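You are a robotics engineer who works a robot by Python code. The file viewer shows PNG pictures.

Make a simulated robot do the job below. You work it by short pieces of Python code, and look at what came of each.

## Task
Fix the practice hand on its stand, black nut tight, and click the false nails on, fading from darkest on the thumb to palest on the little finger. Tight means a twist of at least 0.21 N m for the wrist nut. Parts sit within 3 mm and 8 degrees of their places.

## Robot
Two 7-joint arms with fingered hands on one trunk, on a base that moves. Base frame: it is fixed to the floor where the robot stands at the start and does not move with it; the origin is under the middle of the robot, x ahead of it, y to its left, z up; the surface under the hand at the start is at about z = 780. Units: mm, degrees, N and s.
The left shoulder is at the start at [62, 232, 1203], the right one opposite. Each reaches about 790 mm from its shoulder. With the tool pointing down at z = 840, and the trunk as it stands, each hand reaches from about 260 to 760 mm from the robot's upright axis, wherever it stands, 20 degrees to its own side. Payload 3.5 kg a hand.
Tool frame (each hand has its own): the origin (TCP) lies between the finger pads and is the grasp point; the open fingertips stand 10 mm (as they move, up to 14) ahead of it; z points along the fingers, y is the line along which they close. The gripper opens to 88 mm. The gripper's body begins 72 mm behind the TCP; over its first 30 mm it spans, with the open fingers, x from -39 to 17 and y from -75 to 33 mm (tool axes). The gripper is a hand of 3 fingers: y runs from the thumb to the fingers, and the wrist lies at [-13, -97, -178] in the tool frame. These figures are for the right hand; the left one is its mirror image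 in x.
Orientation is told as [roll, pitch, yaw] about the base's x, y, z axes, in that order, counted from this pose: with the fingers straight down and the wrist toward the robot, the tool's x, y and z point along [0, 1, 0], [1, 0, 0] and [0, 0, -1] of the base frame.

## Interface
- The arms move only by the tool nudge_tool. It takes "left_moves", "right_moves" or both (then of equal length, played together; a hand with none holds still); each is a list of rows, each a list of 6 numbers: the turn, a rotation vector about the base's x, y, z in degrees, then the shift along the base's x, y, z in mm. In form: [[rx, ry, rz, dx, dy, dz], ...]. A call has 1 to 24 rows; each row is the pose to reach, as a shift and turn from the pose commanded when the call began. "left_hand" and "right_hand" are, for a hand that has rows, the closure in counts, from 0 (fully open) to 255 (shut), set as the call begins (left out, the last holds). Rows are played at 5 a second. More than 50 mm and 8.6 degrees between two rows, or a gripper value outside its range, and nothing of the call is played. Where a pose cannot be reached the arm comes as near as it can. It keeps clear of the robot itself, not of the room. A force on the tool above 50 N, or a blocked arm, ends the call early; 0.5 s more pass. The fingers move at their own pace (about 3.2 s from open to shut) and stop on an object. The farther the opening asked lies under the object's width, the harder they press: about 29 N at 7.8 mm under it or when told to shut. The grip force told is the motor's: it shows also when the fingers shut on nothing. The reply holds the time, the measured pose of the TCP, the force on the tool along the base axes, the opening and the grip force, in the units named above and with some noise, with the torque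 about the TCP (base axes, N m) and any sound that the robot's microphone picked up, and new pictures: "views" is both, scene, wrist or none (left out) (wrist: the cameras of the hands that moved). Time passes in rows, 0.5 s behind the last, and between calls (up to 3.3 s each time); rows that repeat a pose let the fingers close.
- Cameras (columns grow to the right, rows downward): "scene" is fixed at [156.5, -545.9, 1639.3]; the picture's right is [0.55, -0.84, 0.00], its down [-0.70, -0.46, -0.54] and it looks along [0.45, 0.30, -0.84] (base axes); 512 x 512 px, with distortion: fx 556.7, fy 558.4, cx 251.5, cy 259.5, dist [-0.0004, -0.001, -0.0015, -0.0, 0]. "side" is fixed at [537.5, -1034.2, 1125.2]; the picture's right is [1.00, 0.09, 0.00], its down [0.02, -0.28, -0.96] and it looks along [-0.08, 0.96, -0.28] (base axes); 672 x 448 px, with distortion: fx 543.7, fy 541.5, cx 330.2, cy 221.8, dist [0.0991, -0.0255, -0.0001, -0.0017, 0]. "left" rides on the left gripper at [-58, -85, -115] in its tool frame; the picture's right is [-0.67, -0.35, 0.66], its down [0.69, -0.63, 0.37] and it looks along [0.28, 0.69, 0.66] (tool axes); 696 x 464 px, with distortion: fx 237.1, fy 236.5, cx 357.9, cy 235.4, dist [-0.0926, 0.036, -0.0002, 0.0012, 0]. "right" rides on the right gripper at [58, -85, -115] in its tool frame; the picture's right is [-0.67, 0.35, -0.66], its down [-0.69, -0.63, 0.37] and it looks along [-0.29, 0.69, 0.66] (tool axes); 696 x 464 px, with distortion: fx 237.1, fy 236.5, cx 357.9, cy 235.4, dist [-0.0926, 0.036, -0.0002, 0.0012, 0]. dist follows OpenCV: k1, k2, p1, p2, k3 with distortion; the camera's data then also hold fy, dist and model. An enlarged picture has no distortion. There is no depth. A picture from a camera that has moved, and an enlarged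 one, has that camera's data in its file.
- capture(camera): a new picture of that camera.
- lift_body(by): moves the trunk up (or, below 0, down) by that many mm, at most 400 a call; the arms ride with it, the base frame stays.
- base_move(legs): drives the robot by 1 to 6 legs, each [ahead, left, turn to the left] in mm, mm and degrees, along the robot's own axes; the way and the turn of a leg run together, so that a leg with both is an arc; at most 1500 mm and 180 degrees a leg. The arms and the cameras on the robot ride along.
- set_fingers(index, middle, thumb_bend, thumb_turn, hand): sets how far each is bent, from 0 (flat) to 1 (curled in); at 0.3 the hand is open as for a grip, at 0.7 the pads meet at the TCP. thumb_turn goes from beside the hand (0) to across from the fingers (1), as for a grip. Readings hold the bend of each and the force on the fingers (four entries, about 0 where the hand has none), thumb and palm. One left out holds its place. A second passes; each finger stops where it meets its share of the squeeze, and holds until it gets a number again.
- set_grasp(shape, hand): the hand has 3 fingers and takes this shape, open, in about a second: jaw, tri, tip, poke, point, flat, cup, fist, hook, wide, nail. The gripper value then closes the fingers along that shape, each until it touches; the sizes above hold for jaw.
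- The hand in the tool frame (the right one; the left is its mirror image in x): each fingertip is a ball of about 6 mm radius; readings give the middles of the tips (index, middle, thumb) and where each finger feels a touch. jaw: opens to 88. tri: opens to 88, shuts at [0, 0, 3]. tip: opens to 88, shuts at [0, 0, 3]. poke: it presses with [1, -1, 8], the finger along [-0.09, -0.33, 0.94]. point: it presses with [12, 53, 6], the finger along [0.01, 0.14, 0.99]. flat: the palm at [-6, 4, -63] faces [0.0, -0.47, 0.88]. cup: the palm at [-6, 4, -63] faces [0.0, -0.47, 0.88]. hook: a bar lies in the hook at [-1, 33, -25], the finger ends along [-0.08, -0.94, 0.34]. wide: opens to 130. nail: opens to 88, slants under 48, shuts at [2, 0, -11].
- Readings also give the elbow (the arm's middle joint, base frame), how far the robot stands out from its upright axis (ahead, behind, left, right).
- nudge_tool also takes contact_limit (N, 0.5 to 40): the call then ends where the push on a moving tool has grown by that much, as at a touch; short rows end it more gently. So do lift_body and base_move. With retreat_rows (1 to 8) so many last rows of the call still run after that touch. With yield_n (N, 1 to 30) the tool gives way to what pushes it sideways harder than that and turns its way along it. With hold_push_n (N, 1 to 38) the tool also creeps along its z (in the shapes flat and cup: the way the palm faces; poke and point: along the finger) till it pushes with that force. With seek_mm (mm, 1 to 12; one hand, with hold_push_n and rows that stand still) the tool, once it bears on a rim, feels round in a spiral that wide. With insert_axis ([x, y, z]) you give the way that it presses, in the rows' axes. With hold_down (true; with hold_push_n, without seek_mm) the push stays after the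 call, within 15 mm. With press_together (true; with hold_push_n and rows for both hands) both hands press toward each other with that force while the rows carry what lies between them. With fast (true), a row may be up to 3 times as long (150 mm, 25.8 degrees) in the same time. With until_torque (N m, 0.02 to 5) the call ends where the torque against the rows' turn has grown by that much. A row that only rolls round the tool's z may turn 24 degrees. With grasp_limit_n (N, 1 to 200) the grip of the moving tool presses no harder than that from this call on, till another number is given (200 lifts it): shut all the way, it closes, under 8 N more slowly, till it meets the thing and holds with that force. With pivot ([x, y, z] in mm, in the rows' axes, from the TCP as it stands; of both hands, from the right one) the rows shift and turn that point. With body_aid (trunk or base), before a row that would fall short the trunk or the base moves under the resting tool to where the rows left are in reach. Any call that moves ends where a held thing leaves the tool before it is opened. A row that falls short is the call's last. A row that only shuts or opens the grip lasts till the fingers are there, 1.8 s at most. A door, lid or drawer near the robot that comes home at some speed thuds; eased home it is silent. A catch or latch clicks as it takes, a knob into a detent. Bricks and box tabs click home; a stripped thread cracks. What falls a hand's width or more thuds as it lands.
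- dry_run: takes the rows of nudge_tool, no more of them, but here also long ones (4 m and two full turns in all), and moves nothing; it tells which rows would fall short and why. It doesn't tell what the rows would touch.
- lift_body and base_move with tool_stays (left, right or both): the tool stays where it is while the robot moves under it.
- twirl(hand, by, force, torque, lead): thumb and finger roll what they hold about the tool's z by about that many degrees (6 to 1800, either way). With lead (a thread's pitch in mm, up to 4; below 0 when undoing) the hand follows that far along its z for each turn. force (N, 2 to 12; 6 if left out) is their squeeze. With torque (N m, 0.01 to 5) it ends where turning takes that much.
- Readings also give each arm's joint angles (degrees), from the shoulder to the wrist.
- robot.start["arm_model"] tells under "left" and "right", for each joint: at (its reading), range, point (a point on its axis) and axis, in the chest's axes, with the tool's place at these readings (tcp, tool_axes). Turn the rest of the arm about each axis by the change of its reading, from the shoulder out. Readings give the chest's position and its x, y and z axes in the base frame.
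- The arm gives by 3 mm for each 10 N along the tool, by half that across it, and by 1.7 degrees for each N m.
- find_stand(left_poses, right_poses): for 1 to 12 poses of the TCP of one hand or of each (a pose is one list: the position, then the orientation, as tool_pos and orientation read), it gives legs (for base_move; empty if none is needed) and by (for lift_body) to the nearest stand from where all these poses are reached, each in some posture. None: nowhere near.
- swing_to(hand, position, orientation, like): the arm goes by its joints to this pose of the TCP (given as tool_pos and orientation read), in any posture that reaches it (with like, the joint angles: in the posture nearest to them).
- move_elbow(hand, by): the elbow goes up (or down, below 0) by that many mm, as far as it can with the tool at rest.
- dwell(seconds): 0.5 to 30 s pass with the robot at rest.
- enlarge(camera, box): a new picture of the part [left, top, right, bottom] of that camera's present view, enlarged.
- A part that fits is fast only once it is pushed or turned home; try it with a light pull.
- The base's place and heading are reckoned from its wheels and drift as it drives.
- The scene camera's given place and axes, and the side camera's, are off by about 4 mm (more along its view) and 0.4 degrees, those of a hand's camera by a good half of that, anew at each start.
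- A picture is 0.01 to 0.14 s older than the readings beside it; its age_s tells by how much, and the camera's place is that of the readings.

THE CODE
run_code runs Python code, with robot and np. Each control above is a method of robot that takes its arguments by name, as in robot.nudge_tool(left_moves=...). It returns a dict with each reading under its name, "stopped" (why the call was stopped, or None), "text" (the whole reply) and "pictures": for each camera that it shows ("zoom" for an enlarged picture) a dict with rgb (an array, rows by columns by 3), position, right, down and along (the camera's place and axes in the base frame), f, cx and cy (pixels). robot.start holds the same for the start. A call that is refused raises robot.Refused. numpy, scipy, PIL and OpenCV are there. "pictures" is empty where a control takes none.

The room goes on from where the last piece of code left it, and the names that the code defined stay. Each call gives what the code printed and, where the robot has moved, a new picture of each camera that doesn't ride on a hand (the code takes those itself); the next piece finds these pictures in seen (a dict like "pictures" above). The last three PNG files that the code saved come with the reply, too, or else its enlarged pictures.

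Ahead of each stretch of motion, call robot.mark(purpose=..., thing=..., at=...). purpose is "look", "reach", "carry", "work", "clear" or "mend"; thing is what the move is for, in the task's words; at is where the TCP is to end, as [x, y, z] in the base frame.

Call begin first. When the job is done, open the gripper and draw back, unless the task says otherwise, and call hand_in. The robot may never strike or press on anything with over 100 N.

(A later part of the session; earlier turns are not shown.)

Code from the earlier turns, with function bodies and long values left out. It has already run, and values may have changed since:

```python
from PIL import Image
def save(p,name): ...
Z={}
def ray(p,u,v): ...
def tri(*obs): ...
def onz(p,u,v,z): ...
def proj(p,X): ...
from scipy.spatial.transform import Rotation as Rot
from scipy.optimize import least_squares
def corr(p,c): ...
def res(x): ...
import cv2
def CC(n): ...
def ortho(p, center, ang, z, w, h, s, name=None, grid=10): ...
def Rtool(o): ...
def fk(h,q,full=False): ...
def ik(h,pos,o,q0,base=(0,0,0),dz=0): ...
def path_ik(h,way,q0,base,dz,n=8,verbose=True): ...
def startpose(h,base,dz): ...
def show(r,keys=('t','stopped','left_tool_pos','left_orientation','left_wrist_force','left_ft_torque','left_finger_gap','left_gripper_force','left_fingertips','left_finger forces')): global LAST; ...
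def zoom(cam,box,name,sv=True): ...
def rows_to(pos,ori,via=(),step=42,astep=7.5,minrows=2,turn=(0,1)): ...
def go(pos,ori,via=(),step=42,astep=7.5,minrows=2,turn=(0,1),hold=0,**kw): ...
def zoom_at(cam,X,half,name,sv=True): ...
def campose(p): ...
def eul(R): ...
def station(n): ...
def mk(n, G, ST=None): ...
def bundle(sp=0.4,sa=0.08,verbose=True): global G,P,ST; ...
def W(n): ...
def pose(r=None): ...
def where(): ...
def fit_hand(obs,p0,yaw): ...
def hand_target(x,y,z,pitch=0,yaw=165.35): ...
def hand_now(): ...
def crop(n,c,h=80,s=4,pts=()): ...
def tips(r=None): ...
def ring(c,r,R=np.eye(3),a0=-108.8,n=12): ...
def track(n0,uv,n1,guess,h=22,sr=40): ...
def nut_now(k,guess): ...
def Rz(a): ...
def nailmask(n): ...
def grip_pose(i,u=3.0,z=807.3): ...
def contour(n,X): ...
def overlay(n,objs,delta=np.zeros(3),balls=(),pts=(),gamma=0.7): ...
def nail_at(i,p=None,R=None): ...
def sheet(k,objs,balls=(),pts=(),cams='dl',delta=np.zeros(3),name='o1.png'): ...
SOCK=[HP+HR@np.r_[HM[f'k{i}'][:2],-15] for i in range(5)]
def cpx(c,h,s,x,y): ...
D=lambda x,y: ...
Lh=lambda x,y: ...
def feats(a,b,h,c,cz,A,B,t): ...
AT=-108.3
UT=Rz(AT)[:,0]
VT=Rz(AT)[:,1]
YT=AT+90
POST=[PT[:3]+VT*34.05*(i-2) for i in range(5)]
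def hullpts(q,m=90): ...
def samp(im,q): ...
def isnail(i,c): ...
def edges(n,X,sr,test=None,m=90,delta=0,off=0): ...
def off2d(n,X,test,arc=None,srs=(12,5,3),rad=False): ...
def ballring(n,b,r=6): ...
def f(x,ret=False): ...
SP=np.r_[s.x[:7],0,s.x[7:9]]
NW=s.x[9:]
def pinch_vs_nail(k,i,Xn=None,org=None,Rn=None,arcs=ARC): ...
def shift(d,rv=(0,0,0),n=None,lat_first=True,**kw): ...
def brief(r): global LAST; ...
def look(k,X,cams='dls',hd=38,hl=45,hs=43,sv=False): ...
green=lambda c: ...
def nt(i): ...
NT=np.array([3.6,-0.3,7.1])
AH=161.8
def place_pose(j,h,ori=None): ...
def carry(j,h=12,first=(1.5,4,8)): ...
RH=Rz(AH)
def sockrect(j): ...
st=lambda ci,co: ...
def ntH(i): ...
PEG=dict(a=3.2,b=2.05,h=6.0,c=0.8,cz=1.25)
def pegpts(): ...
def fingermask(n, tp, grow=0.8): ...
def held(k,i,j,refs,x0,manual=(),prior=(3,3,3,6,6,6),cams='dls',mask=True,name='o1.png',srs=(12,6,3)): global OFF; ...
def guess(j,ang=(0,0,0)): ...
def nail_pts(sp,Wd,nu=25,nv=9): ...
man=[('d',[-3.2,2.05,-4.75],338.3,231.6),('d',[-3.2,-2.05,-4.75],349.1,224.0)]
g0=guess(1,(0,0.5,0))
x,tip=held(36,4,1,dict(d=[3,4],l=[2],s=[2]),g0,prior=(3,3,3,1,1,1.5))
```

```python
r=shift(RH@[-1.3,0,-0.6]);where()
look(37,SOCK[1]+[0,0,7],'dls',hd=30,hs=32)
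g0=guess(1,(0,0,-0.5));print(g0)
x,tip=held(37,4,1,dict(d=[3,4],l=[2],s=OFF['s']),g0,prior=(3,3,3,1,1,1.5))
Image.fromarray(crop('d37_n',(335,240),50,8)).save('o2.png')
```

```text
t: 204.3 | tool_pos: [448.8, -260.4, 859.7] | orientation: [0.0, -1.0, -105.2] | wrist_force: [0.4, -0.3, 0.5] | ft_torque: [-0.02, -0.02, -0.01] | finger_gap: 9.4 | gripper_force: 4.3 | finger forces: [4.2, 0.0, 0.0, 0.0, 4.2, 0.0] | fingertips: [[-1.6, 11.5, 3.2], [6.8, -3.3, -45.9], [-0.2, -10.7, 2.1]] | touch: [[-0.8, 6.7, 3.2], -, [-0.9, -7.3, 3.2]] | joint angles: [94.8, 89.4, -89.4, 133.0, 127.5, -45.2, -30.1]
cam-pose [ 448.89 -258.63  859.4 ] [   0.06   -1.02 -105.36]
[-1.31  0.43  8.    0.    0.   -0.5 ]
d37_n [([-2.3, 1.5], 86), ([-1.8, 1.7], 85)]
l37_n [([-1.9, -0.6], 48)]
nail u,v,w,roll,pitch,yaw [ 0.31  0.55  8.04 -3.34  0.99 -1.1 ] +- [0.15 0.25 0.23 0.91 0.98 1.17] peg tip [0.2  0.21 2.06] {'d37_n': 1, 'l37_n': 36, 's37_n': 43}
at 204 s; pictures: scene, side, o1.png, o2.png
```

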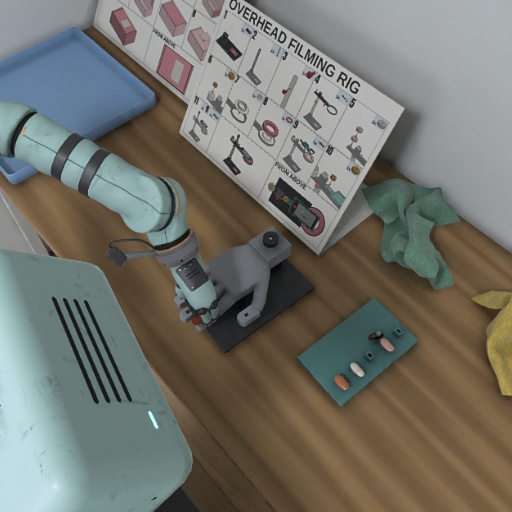

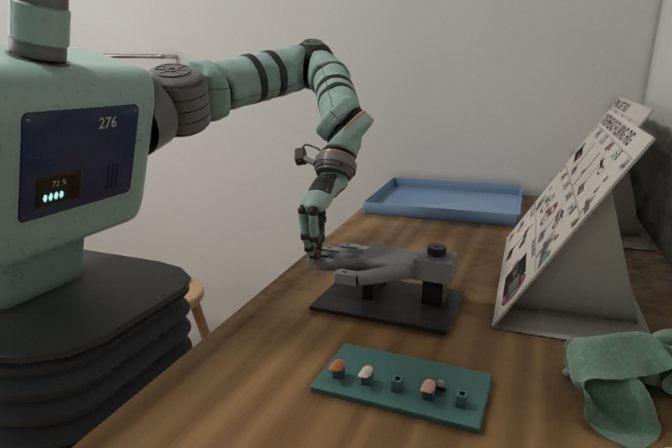

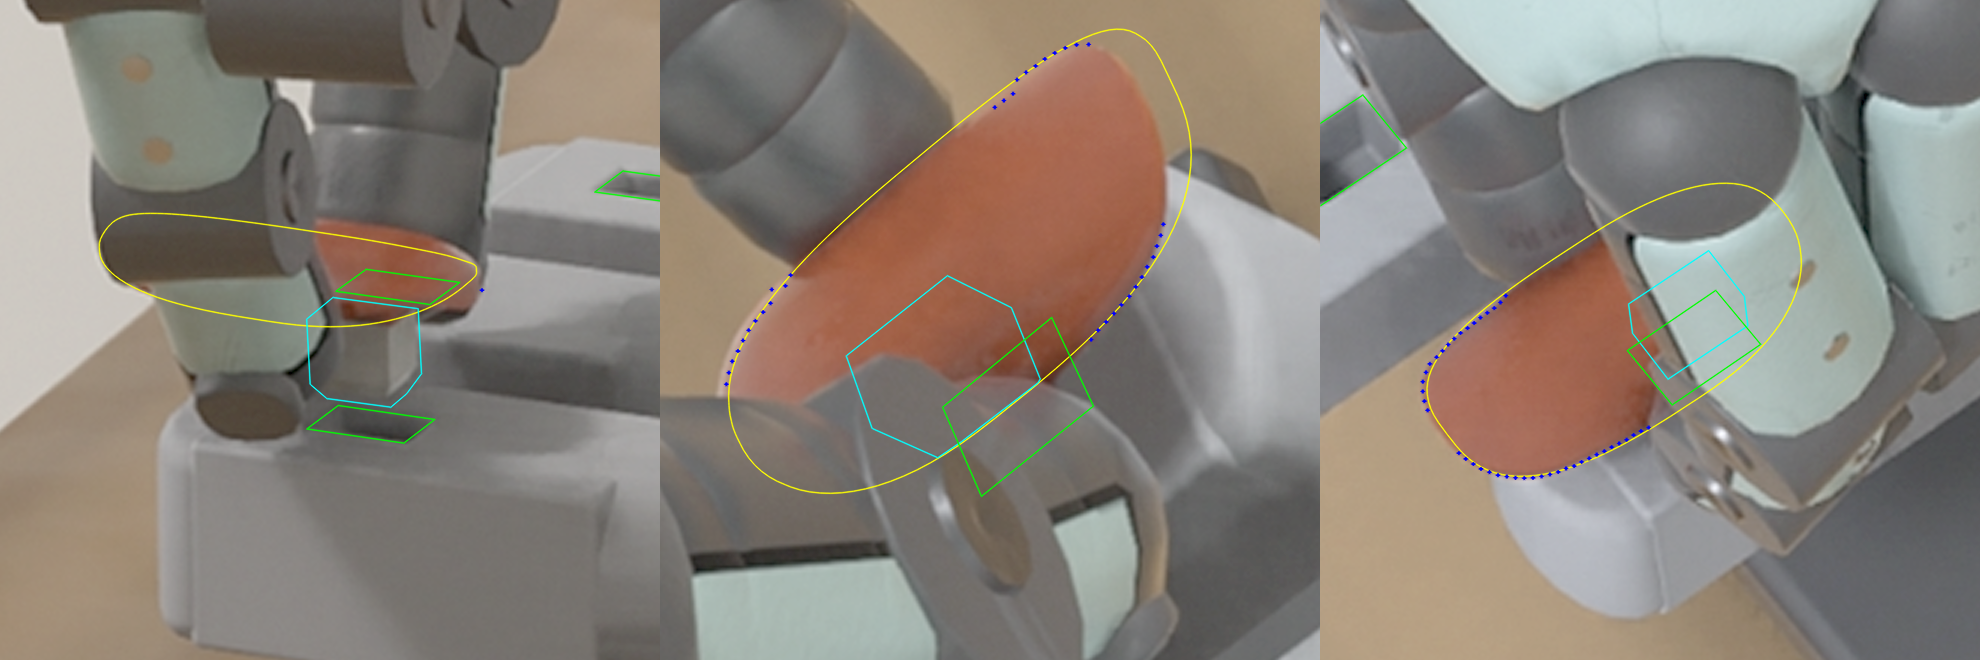

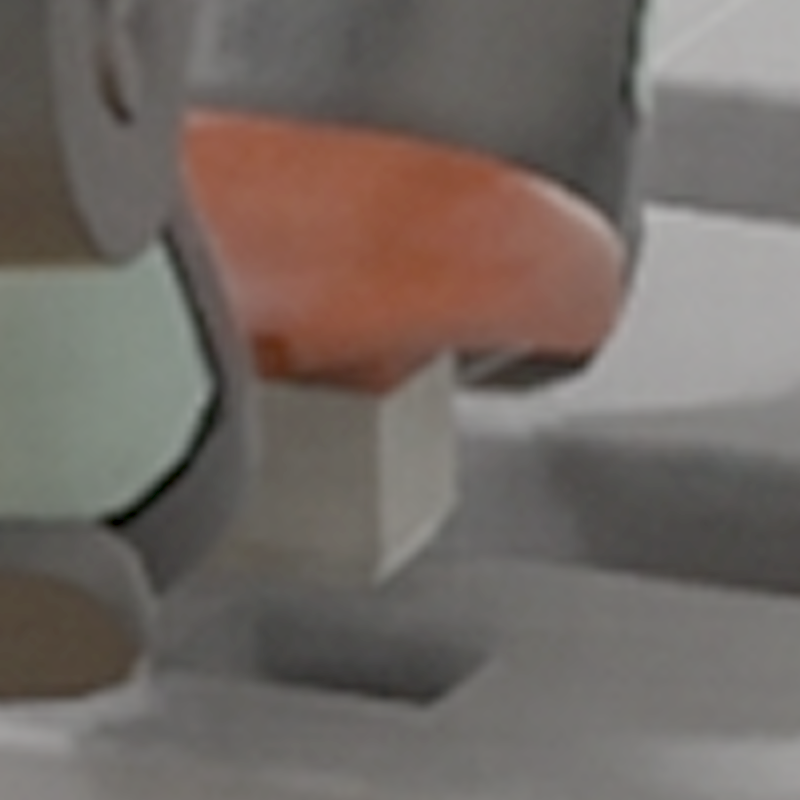

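```python
def coarse(n,X,test,R=24,arc=None):
    im=cv2.GaussianBlur(Z[n]['rgb'].astype(np.float32),(0,0),1.2);p,nr=hullpts(proj(W(n),X),60)
    if arc is not None:
        a=np.degrees(np.arctan2(nr[:,1],nr[:,0]));k=(a-arc[0])%360<arc[1]-arc[0];p,nr=p[k],nr[k]
    gr=np.stack(np.meshgrid(np.arange(-R,R+1,1.5),np.arange(-R,R+1,1.5)),-1).reshape(-1,1,2);Q=gr+p
    ci,co=samp(im,Q-nr*2.5),samp(im,Q+nr*2.5);g=np.minimum(np.linalg.norm(ci-co,axis=-1),40)*(test(ci,co) if test else 1)
    return gr[g.sum(1).argmax(),0]
def off2d(n,X,test,arc=None,srs=(5,3),R=None):
    o=coarse(n,X,test,R or (8 if (arc is not None or n[0]!='l') else 24),arc) if arc is None else np.zeros(2);pr=proj(W(n),X)
    for sr in srs:
        q,nr=edges(n,X,sr,test,off=o)
        if arc is not None:
            a=np.degrees(np.arctan2(nr[:,1],nr[:,0]));k=(a-arc[0])%360<arc[1]-arc[0];q,nr=q[k],nr[k]
        d=(q*nr).sum(1)-(pr@nr.T).max(0);o0=o.copy()
        s=least_squares(lambda x:np.r_[nr@x-d,0.05*(x-o0)],o,loss='cauchy',f_scale=max(1,sr/5));o=s.x
    return o,q,float(np.median(np.abs(s.fun)))
man=[('d',[-3.2,2.05,-4.75],*cpx((335,240),50,8,384,582)),('d',[-3.2,-2.05,-4.75],*cpx((335,240),50,8,457,520))]
x,tip=held(37,4,1,dict(d=[3,4],l=[2],s=OFF['s']),[0.5,0.3,7,0,0,-0.5],manual=man,prior=(3,3,3,2,2,2))
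```

```text
d37_n [([-2.3, 1.5], 86), ([-1.7, 1.7], 85)]
l37_n [([-11.5, 6.4], 89)]
nail u,v,w,roll,pitch,yaw [ 0.63  0.09  7.8  -0.4   0.28  1.37] +- [0.08 0.11 0.09 0.81 0.42 0.63] peg tip [0.6  0.05 1.8 ] {'d37_n': 0, 'l37_n': 41, 's37_n': 50}
at 204 s; pictures: o1.png
```

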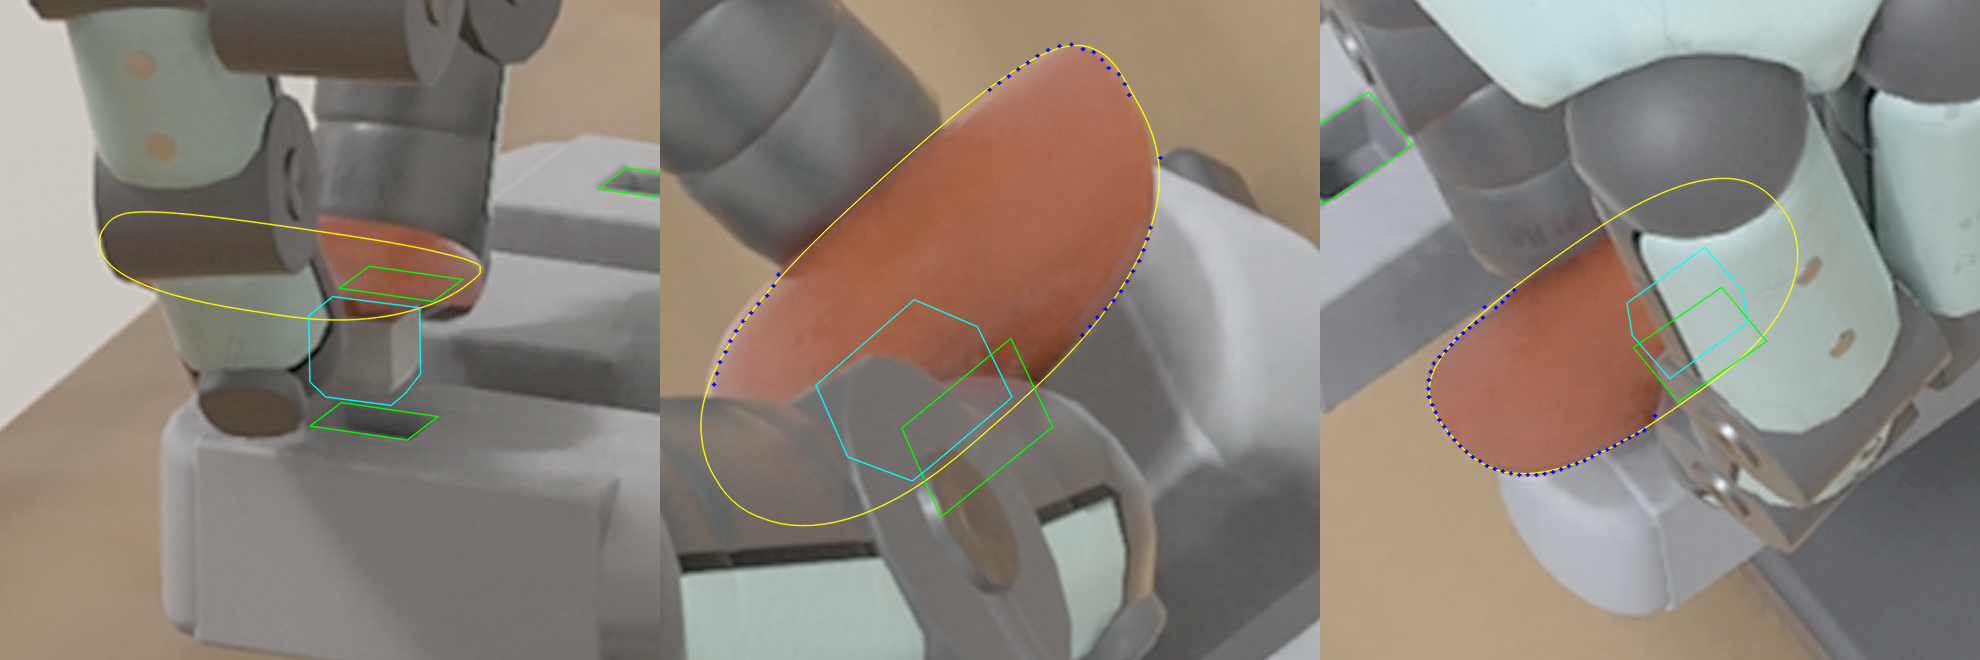

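```python
def lower(du,dv,depth,step=0.7,lim=1.5):
    n=int(np.ceil(depth/step));d=RH@[du,dv,0]
    r=robot.nudge_tool(left_moves=[[0,0,0,float(d[0]),float(d[1]),-depth*(i+1)/n] for i in range(n)],contact_limit=lim);brief(r);where();return r
r=lower(-0.4,0,5.6)
look(38,SOCK[1]+[0,0,7],'dls',hd=30,hs=32)
g0=guess(1,(0,0,1));print(g0)
x,tip=held(38,4,1,dict(d=[3,4],l=[2],s=OFF['s']),[0,0,g0[2],0,0,1],prior=(3,3,3,3,3,3))
Image.fromarray(crop('d38_n',(335,250),50,8)).save('o2.png')
```

```text
t: 206.5 | tool_pos: [450.2, -259.4, 854.1] | orientation: [0.0, -1.0, -105.2] | wrist_force: [0.8, -0.1, 1.8] | ft_torque: [0.03, -0.02, 0.01] | finger_gap: 10.2 | gripper_force: 3.6 | finger forces: [4.7, 0.1, 0.0, 0.0, 5.2, 0.0] | fingertips: [[-1.6, 11.5, 3.2], [6.8, -3.3, -45.9], [-1.2, -11.1, 1.7]] | touch: [[-0.5, 6.9, 4.3], -, [-1.1, -7.0, 4.7]] | joint angles: [94.1, 89.0, -89.6, 132.6, 126.6, -44.6, -30.5] | stopped in row 8 (left hand): the force on the tool changed by as much as was asked; the commanded pose now lies on the row's line, as far along as the tool got
cam-pose [ 450.11 -257.99  854.44] [   0.17   -1.04 -105.29]
[-2.29 -0.57  3.05  0.    0.    1.  ]
d38_n [([-2.4, 1.6], 86), ([-1.9, 1.8], 84)]
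l38_n [([-9.3, 12.2], 88)]
nail u,v,w,roll,pitch,yaw [-0.08  0.52  2.27  0.22 -0.73  2.67] +- [0.1  0.15 0.11 0.84 0.58 0.73] peg tip [-0.    0.55 -3.72] {'d38_n': 14, 'l38_n': 42, 's38_n': 45}
at 206 s; pictures: scene, side, o1.png, o2.png
```

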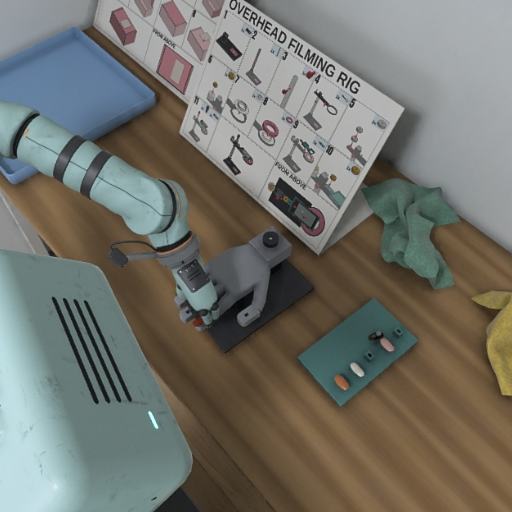

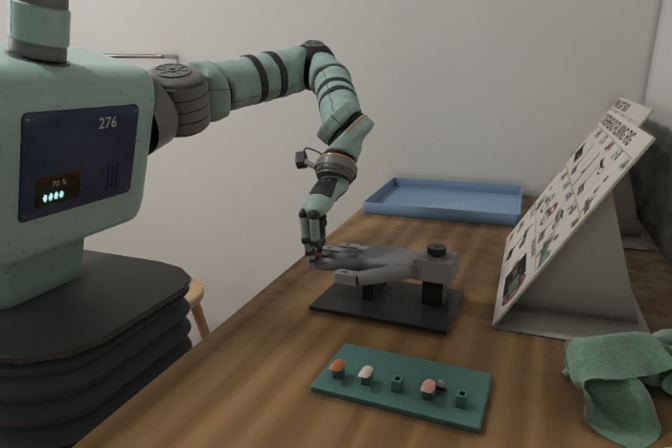

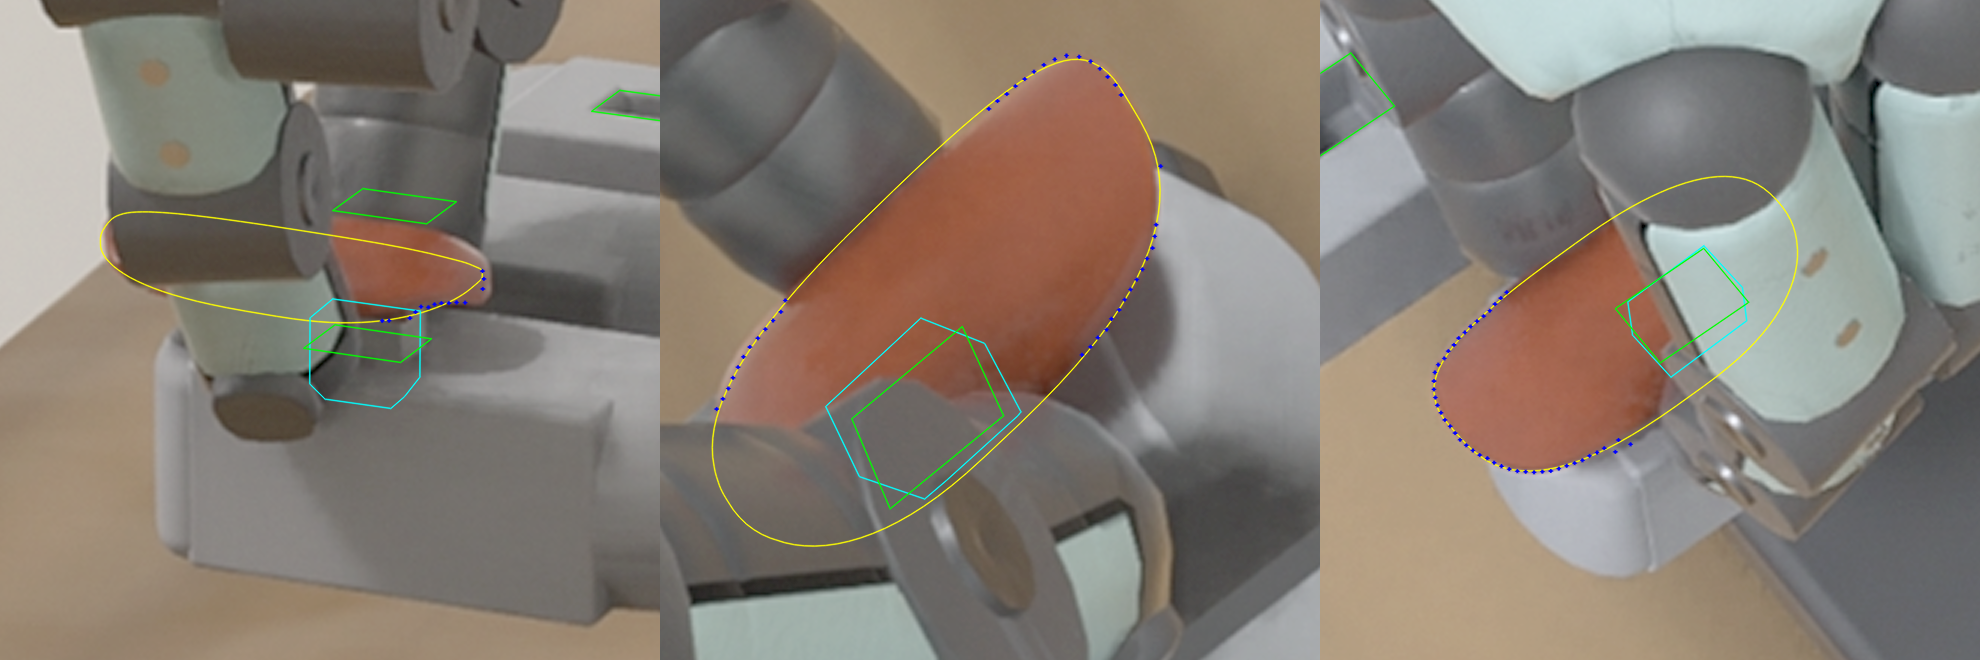

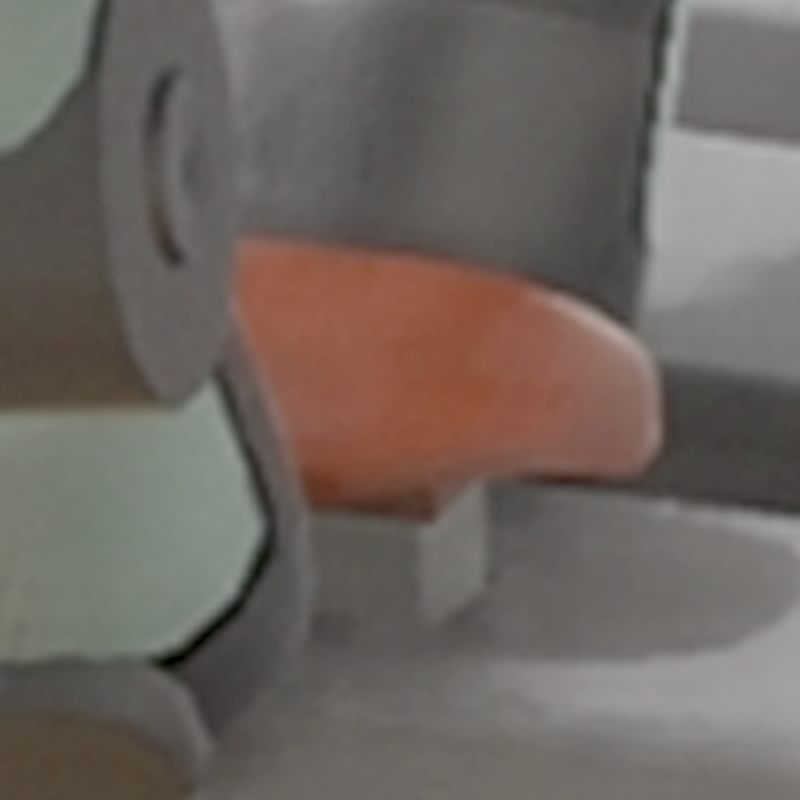

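```python
robot.mark(purpose='work',thing='red false nail',at=(SOCK[1]+[0,0,15]).round(1).tolist())
d=RH@[-2.3,0,0]
r=robot.nudge_tool(left_moves=[[0]*6,[0,0,0,0,0,3],[0,0,0,0,0,8],[0,0,0,d[0],d[1],12.5]],left_hand=207);brief(r);where()
look(39,SOCK[1]+[0,0,7],'dls',hd=30,hs=32)
x,tip=held(39,4,1,dict(d=[3,4],l=[2],s=OFF['s']),[0,0,1.5,0,0,1],prior=(3,3,3,5,5,5))
Image.fromarray(crop('d39_n',(315,235),80,5)).save('o2.png');print((tips()-SOCK[1])@RH)
```

```text
t: 208.4 | tool_pos: [452.0, -261.5, 866.5] | orientation: [0.0, -1.0, -105.2] | wrist_force: [0.7, 0.5, 0.1] | ft_torque: [0.04, -0.02, -0.02] | finger_gap: 16.6 | gripper_force: 0.0 | finger forces: [0.0, 0.1, 0.0, 0.1, 0.0, 0.0] | fingertips: [[0.2, 13.9, 4.1], [7.5, -3.0, -40.2], [0.1, -14.5, 1.6]] | joint angles: [95.4, 89.4, -88.4, 132.2, 129.3, -46.6, -30.0]
cam-pose [ 451.88 -259.36  866.65] [  -0.01   -0.97 -105.3 ]
d39_n [([-2.4, 1.5], 85), ([-1.7, 1.7], 85)]
l39_n [([-2.9, 0.2], 89)]
nail u,v,w,roll,pitch,yaw [-0.28 -0.06  0.76 -0.29  0.17  2.79] +- [0.07 0.07 0.07 0.5  0.37 0.47] peg tip [-0.3  -0.09 -5.24] {'d39_n': 77, 'l39_n': 85, 's39_n': 86}
[[ -2.1   14.5   15.99]
 [ -8.51  -3.5   59.99]
 [ -0.56 -13.9   18.01]]
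at 208 s; pictures: scene, side, o1.png, o2.png
```

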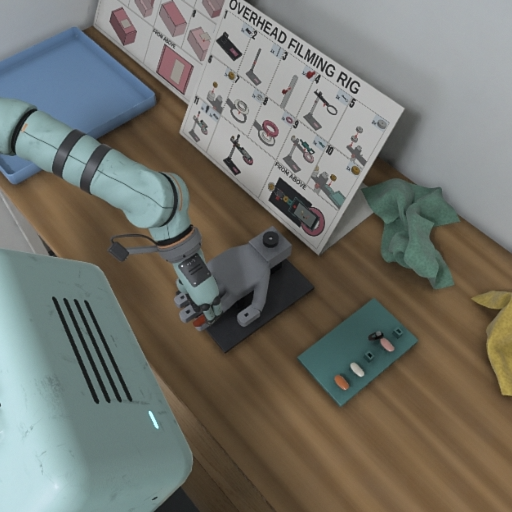

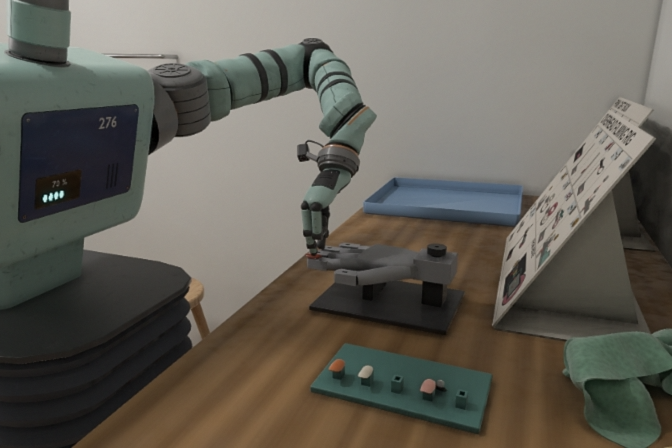

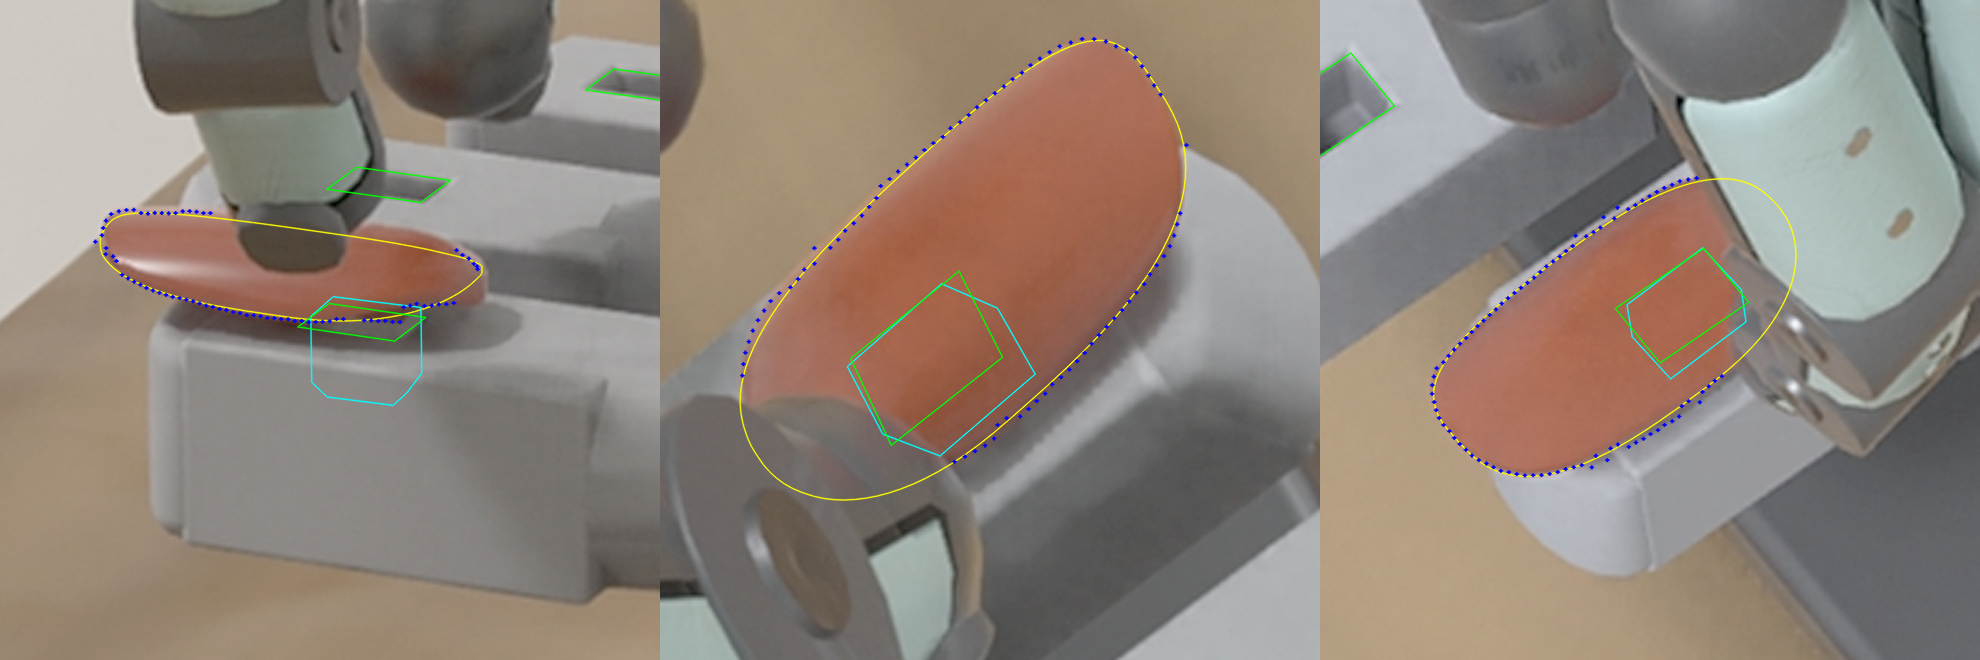

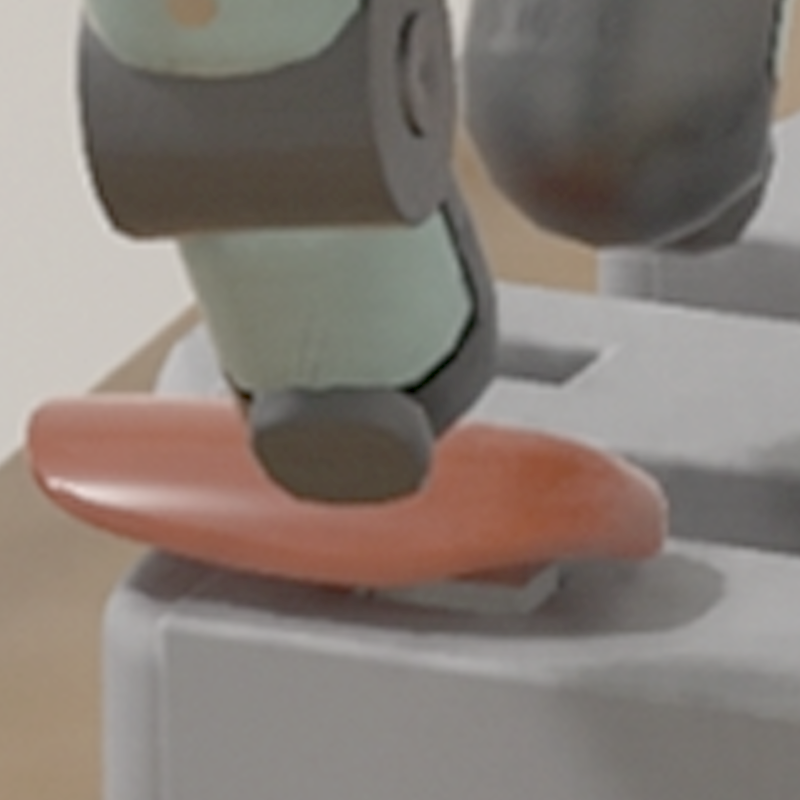

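```python
d=RH@[1.3,0,0]
rows=[[0,0,0,d[0],d[1],-z] for z in (0.5,1,1.5,2.5,4,5,6,7,8,9,10,11,12,13)]
r=robot.nudge_tool(left_moves=rows,left_hand=255,contact_limit=10);brief(r);where()
look(40,SOCK[1]+[0,0,7],'dls',hd=30,hs=32)
x,tip=held(40,4,1,dict(d=[3,4],l=[2],s=OFF['s']),[0,0,0.3,0,0,1],prior=(3,3,3,5,5,5))
Image.fromarray(crop('d40_n',(315,235),80,5)).save('o2.png');print((tips()-SOCK[1])@RH)
```

```text
t: 211.8 | tool_pos: [451.6, -260.7, 858.7] | orientation: [0.0, -1.1, -105.1] | wrist_force: [0.9, -0.5, 2.4] | ft_torque: [-0.01, -0.01, 0.0] | finger_gap: 0.0 | gripper_force: 3.7 | finger forces: [0.0, 0.1, 0.0, 0.0, 0.0, 0.0] | fingertips: [[-1.6, 3.0, 3.1], [6.7, -3.1, -46.3], [-0.1, -6.4, 2.0]] | joint angles: [94.1, 89.0, -88.6, 132.4, 127.5, -45.5, -30.0] | heard: snap | stopped in row 14 (left hand): the force on the tool changed by as much as was asked; the commanded pose now lies on the row's line, as far along as the tool got
cam-pose [ 450.27 -260.36  858.8 ] [   0.05   -0.97 -105.26]
d40_n [([-2.2, 1.4], 86), ([-1.5, 1.6], 86)]
l40_n [([-9.8, -1.0], 89)]
nail u,v,w,roll,pitch,yaw [-0.3  -0.38 -0.59 -0.23 -0.08  1.71] +- [0.09 0.15 0.08 0.57 0.44 0.79] peg tip [-0.3  -0.4  -6.59] {'d40_n': 77, 'l40_n': 51, 's40_n': 57}
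[[ 1.46  5.14  8.96]
 [-6.43 -2.21 58.25]
 [ 0.44 -4.34  9.9 ]]
at 212 s; pictures: scene, side, o1.png, o2.png
```

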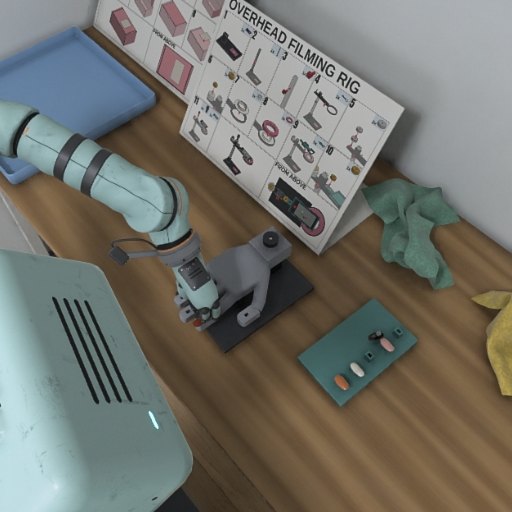

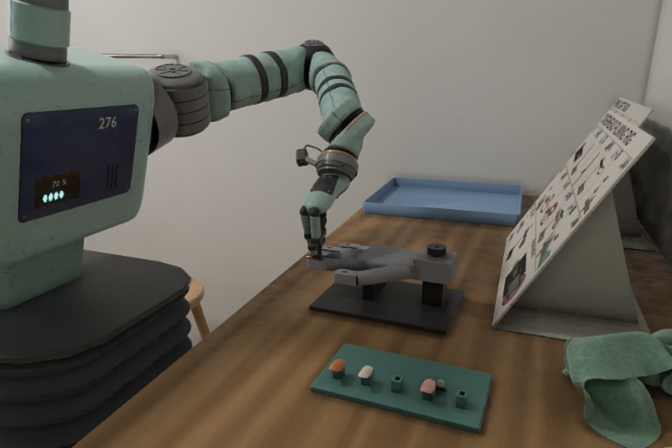

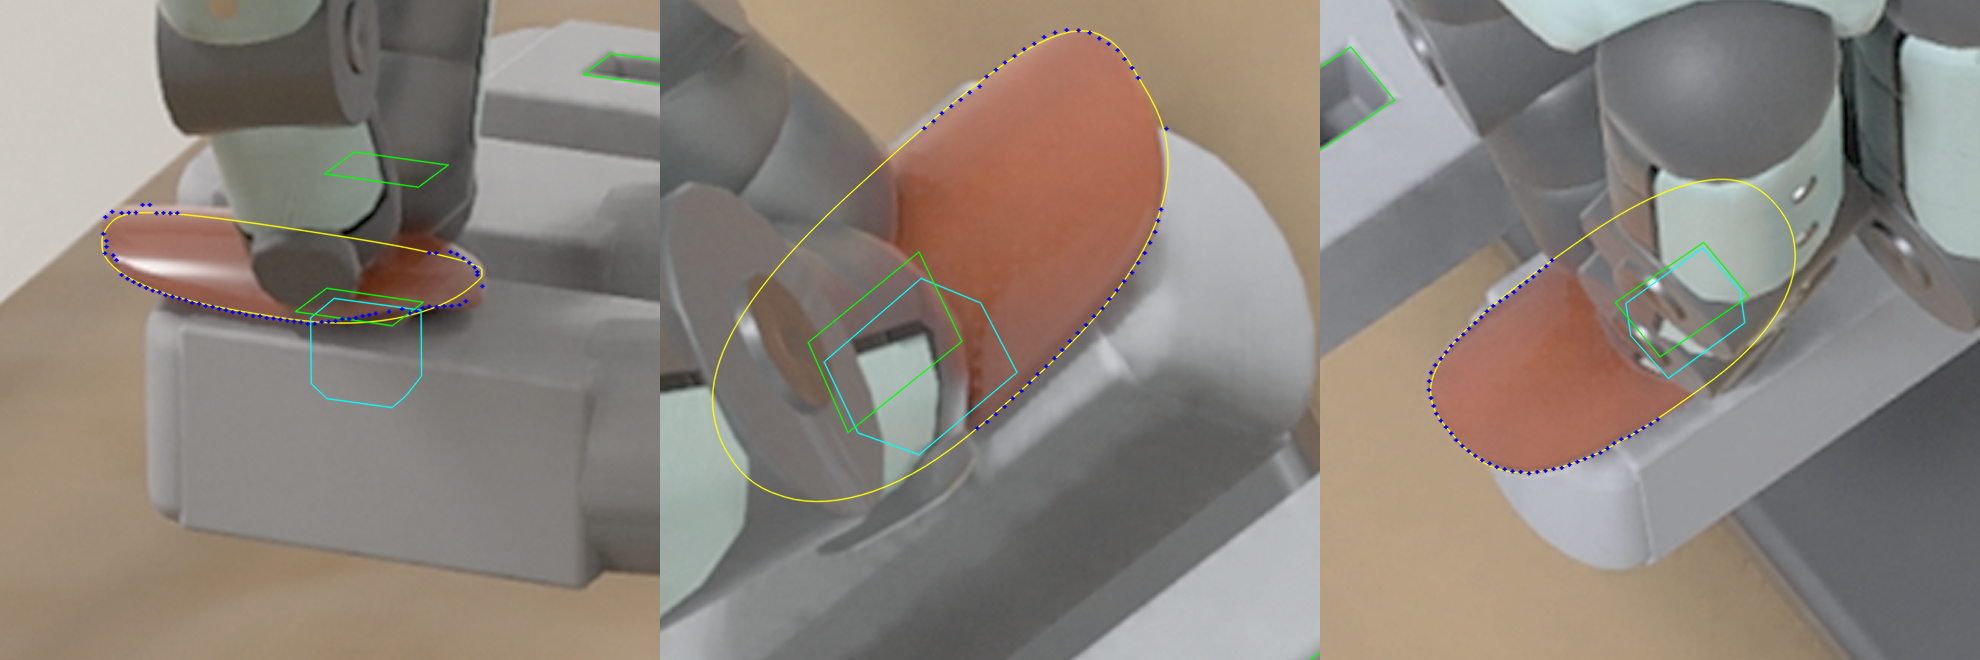

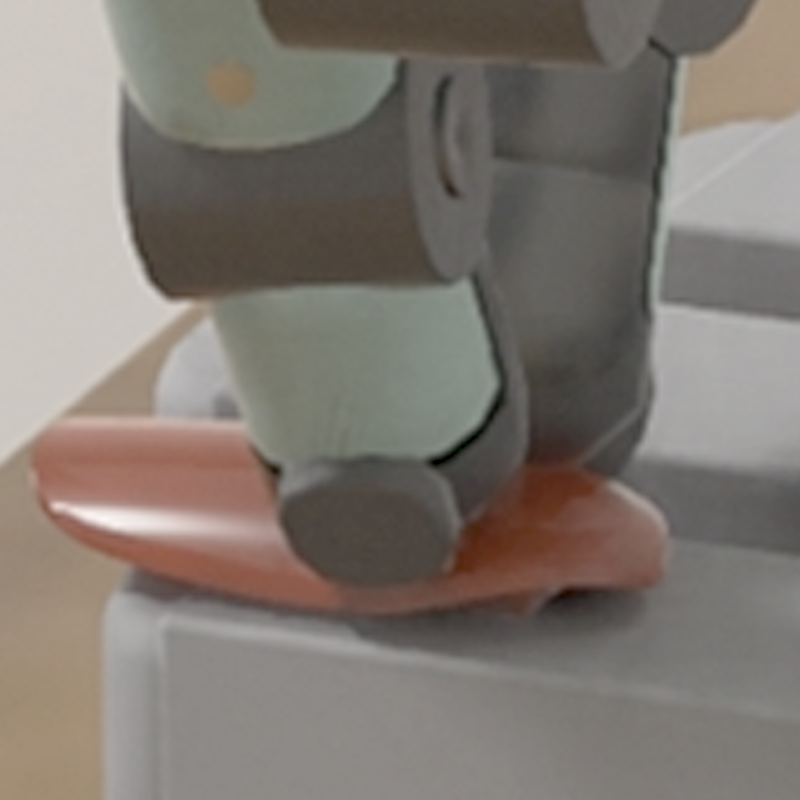

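```python
def tray_update(k,nails,empty):
    global POST,AT,UT,VT,YT
    zoom('side',[320,340,480,425],f'd{k}_t',sv=False);zoom('scene',[325,315,415,400],f's{k}_t',sv=False)
    obs=[]
    for n in(f'd{k}_t',f's{k}_t'):
        for i in nails:
            o,q,e=off2d(n,nail_at(i),nt(i),R=14);obs.append((n,i,proj(W(n),POST[i])[0]+o,len(q)))
        for i in empty:
            X=POST[i]+np.array([[3.6,2.5,0],[3.6,-2.5,0],[-3.6,-2.5,0],[-3.6,2.5,0]])@Rz(AT).T
            o,q,e=off2d(n,X,lambda ci,co:(ci.mean(-1)<0.9*co.mean(-1))&green(co),R=14);obs.append((n,i,proj(W(n),POST[i])[0]+o,len(q)))
    z=POST[2][2]
    f=lambda x:np.concatenate([proj(W(n),np.r_[x[:2],z]+Rz(x[2])[:,1]*34.05*(i-2))[0]-uv for n,i,uv,_ in obs])
    s=least_squares(f,[*POST[2][:2],AT],loss='cauchy');print('tray',s.x,s.fun.round(1),[o[3] for o in obs])
    AT=s.x[2];UT=Rz(AT)[:,0];VT=Rz(AT)[:,1];YT=AT+90;POST=[np.r_[s.x[:2],z]+VT*34.05*(i-2) for i in range(5)]
def to_nail(i,name,count=190):
    g=POST[i]+UT*3.6+VT*0.6+[0,0,7.4];p0,_=pose()
    robot.mark(purpose='reach',thing=name,at=g.round(1).tolist())
    t=g+[0,0,12]
    rows=rows_to(t,[0,-1,YT],via=[p0+[0,-2,16],[p0[0]*.4+t[0]*.6,p0[1]*.4+t[1]*.6,882],t+[0,4,22]],minrows=14,step=36,turn=(0.08,0.9))
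    rows=[[0,0,0,0,0,4]]+rows;a,b=np.array(rows[-2]),np.array(rows[-1]);rows=rows[:-1]+[(0.3*a+0.7*b).tolist(),b.tolist()]
    tx=robot.dry_run(left_moves=rows+[(b+[0,0,0,0,0,-13]).tolist()])['text'];assert tx.startswith('every'),tx
    r=robot.nudge_tool(left_moves=rows,left_hand=count);brief(r);where();return r
tray_update(41,[0,1,3],[2,4])
r=to_nail(0,'orange false nail')
look(42,POST[0]+UT*4,'dl');B=pinch_vs_nail(42,0)
```

```text
tray [ 565.36 -505.15 -107.84] [ 0.1 -0.1  0.9 -0.3 -1.1 -0.3  0.   0.3 -0.3 -0.1  0.4 -0.1  0.1 -0.3  0.   0.   0.1  0.4 -0.1 -0.1] [90, 90, 87, 90, 90, 90, 90, 90, 90, 90]
t: 216.7 | tool_pos: [501.5, -488.0, 817.0] | orientation: [0.0, -0.8, -17.8] | wrist_force: [0.4, -0.1, 0.1] | ft_torque: [0.03, -0.04, 0.0] | finger_gap: 22.0 | gripper_force: 0.0 | finger forces: [0.0, 0.1, 0.0, 0.1, 0.0, 0.1] | fingertips: [[0.2, 16.4, 2.8], [7.4, -3.6, -39.8], [0.0, -17.4, 2.2]] | joint angles: [110.6, 30.3, -97.3, 109.1, 79.2, -90.5, 137.8]
cam-pose [ 500.98 -488.37  817.7 ] [  0.16  -0.89 -17.84]
d42_n nail [-0.69  1.72] n=90 e=0.8 | tip0 [2.58 6.37] n=30 e=0.3 | tip2 [-0.56  5.37] n=31 e=0.3
l42_n nail [ 0.12 -6.01] n=66 e=0.9 | tip0 [-0.63 -1.52] n=40 e=0.5 | tip2 [1.06 4.53] n=17 e=0.6
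tip 0 u,v,w [ 2.24 18.54 12.89] [0.1, 0.1]
tip 2 u,v,w [  2.13 -16.06  12.79] [0.1, 0.1]
at 217 s; pictures: scene, side, o1.png
```

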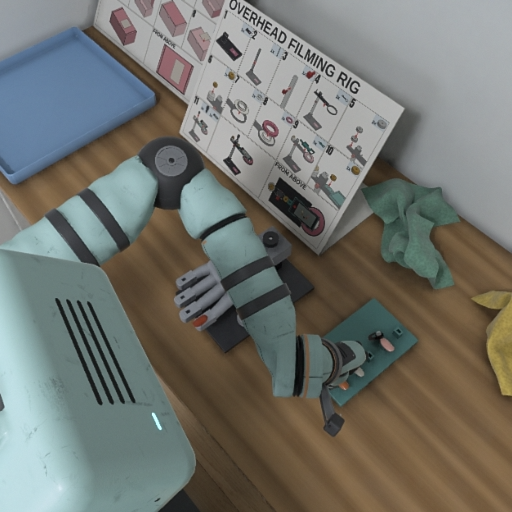

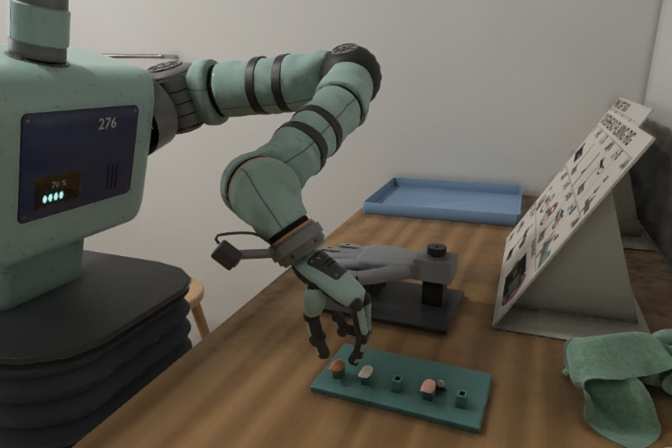

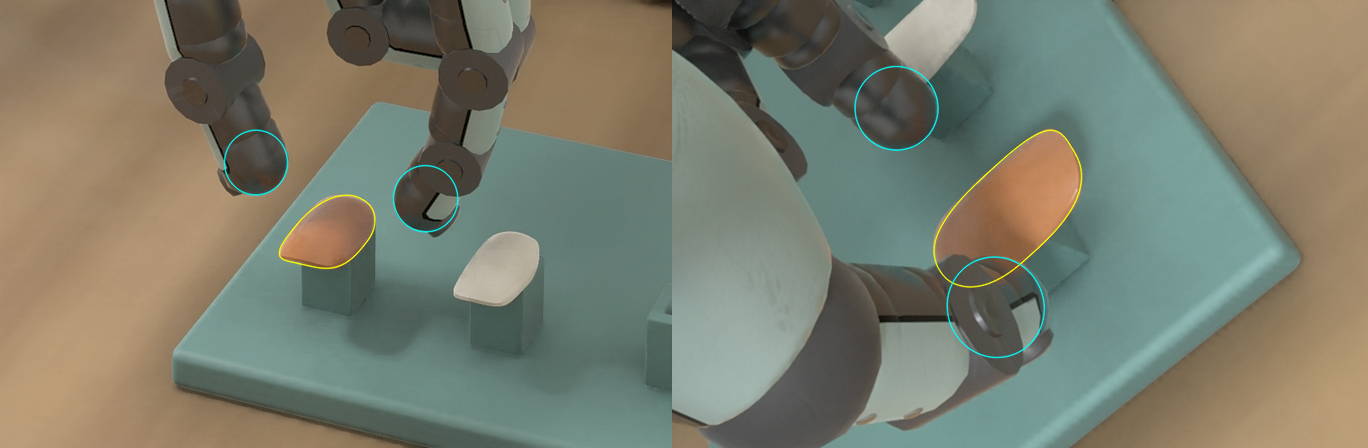

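```python
GOAL=np.array([3.3,0.1,2.2])
r=shift(Rz(AT)@(GOAL-B.mean(0)));where()
look(43,POST[0]+UT*4,'dl');B=pinch_vs_nail(43,0);print(GOAL-B.mean(0))
```

```text
t: 217.8 | tool_pos: [499.5, -487.4, 805.8] | orientation: [0.1, -0.8, -17.8] | wrist_force: [0.4, 0.6, 0.0] | ft_torque: [-0.02, 0.0, 0.01] | finger_gap: 22.0 | gripper_force: 0.1 | finger forces: [0.1, 0.1, 0.1, 0.0, 0.0, 0.0] | fingertips: [[0.2, 16.4, 2.8], [7.4, -3.6, -39.8], [0.0, -17.4, 2.2]] | joint angles: [109.6, 29.5, -97.9, 108.7, 77.9, -90.5, 138.5]
cam-pose [ 499.4  -487.63  805.62] [  0.39  -0.95 -17.82]
d43_n nail [-0.57  1.6 ] n=88 e=0.7 | tip0 [ 1.37 -0.98] n=30 e=0.3 | tip2 [-1.71 -1.86] n=31 e=0.3
l43_n nail [3.71 2.1 ] n=82 e=0.9 | tip0 [-1.06 -1.51] n=40 e=0.7 | tip2 [5.79 5.07] n=16 e=0.3
tip 0 u,v,w [ 2.89 16.86  2.69] [0.1, 0.1]
tip 2 u,v,w [  3.13 -17.84   2.49] [0.3, 0.3]
[ 0.29  0.59 -0.39]
at 218 s; pictures: scene, side, o1.png
```

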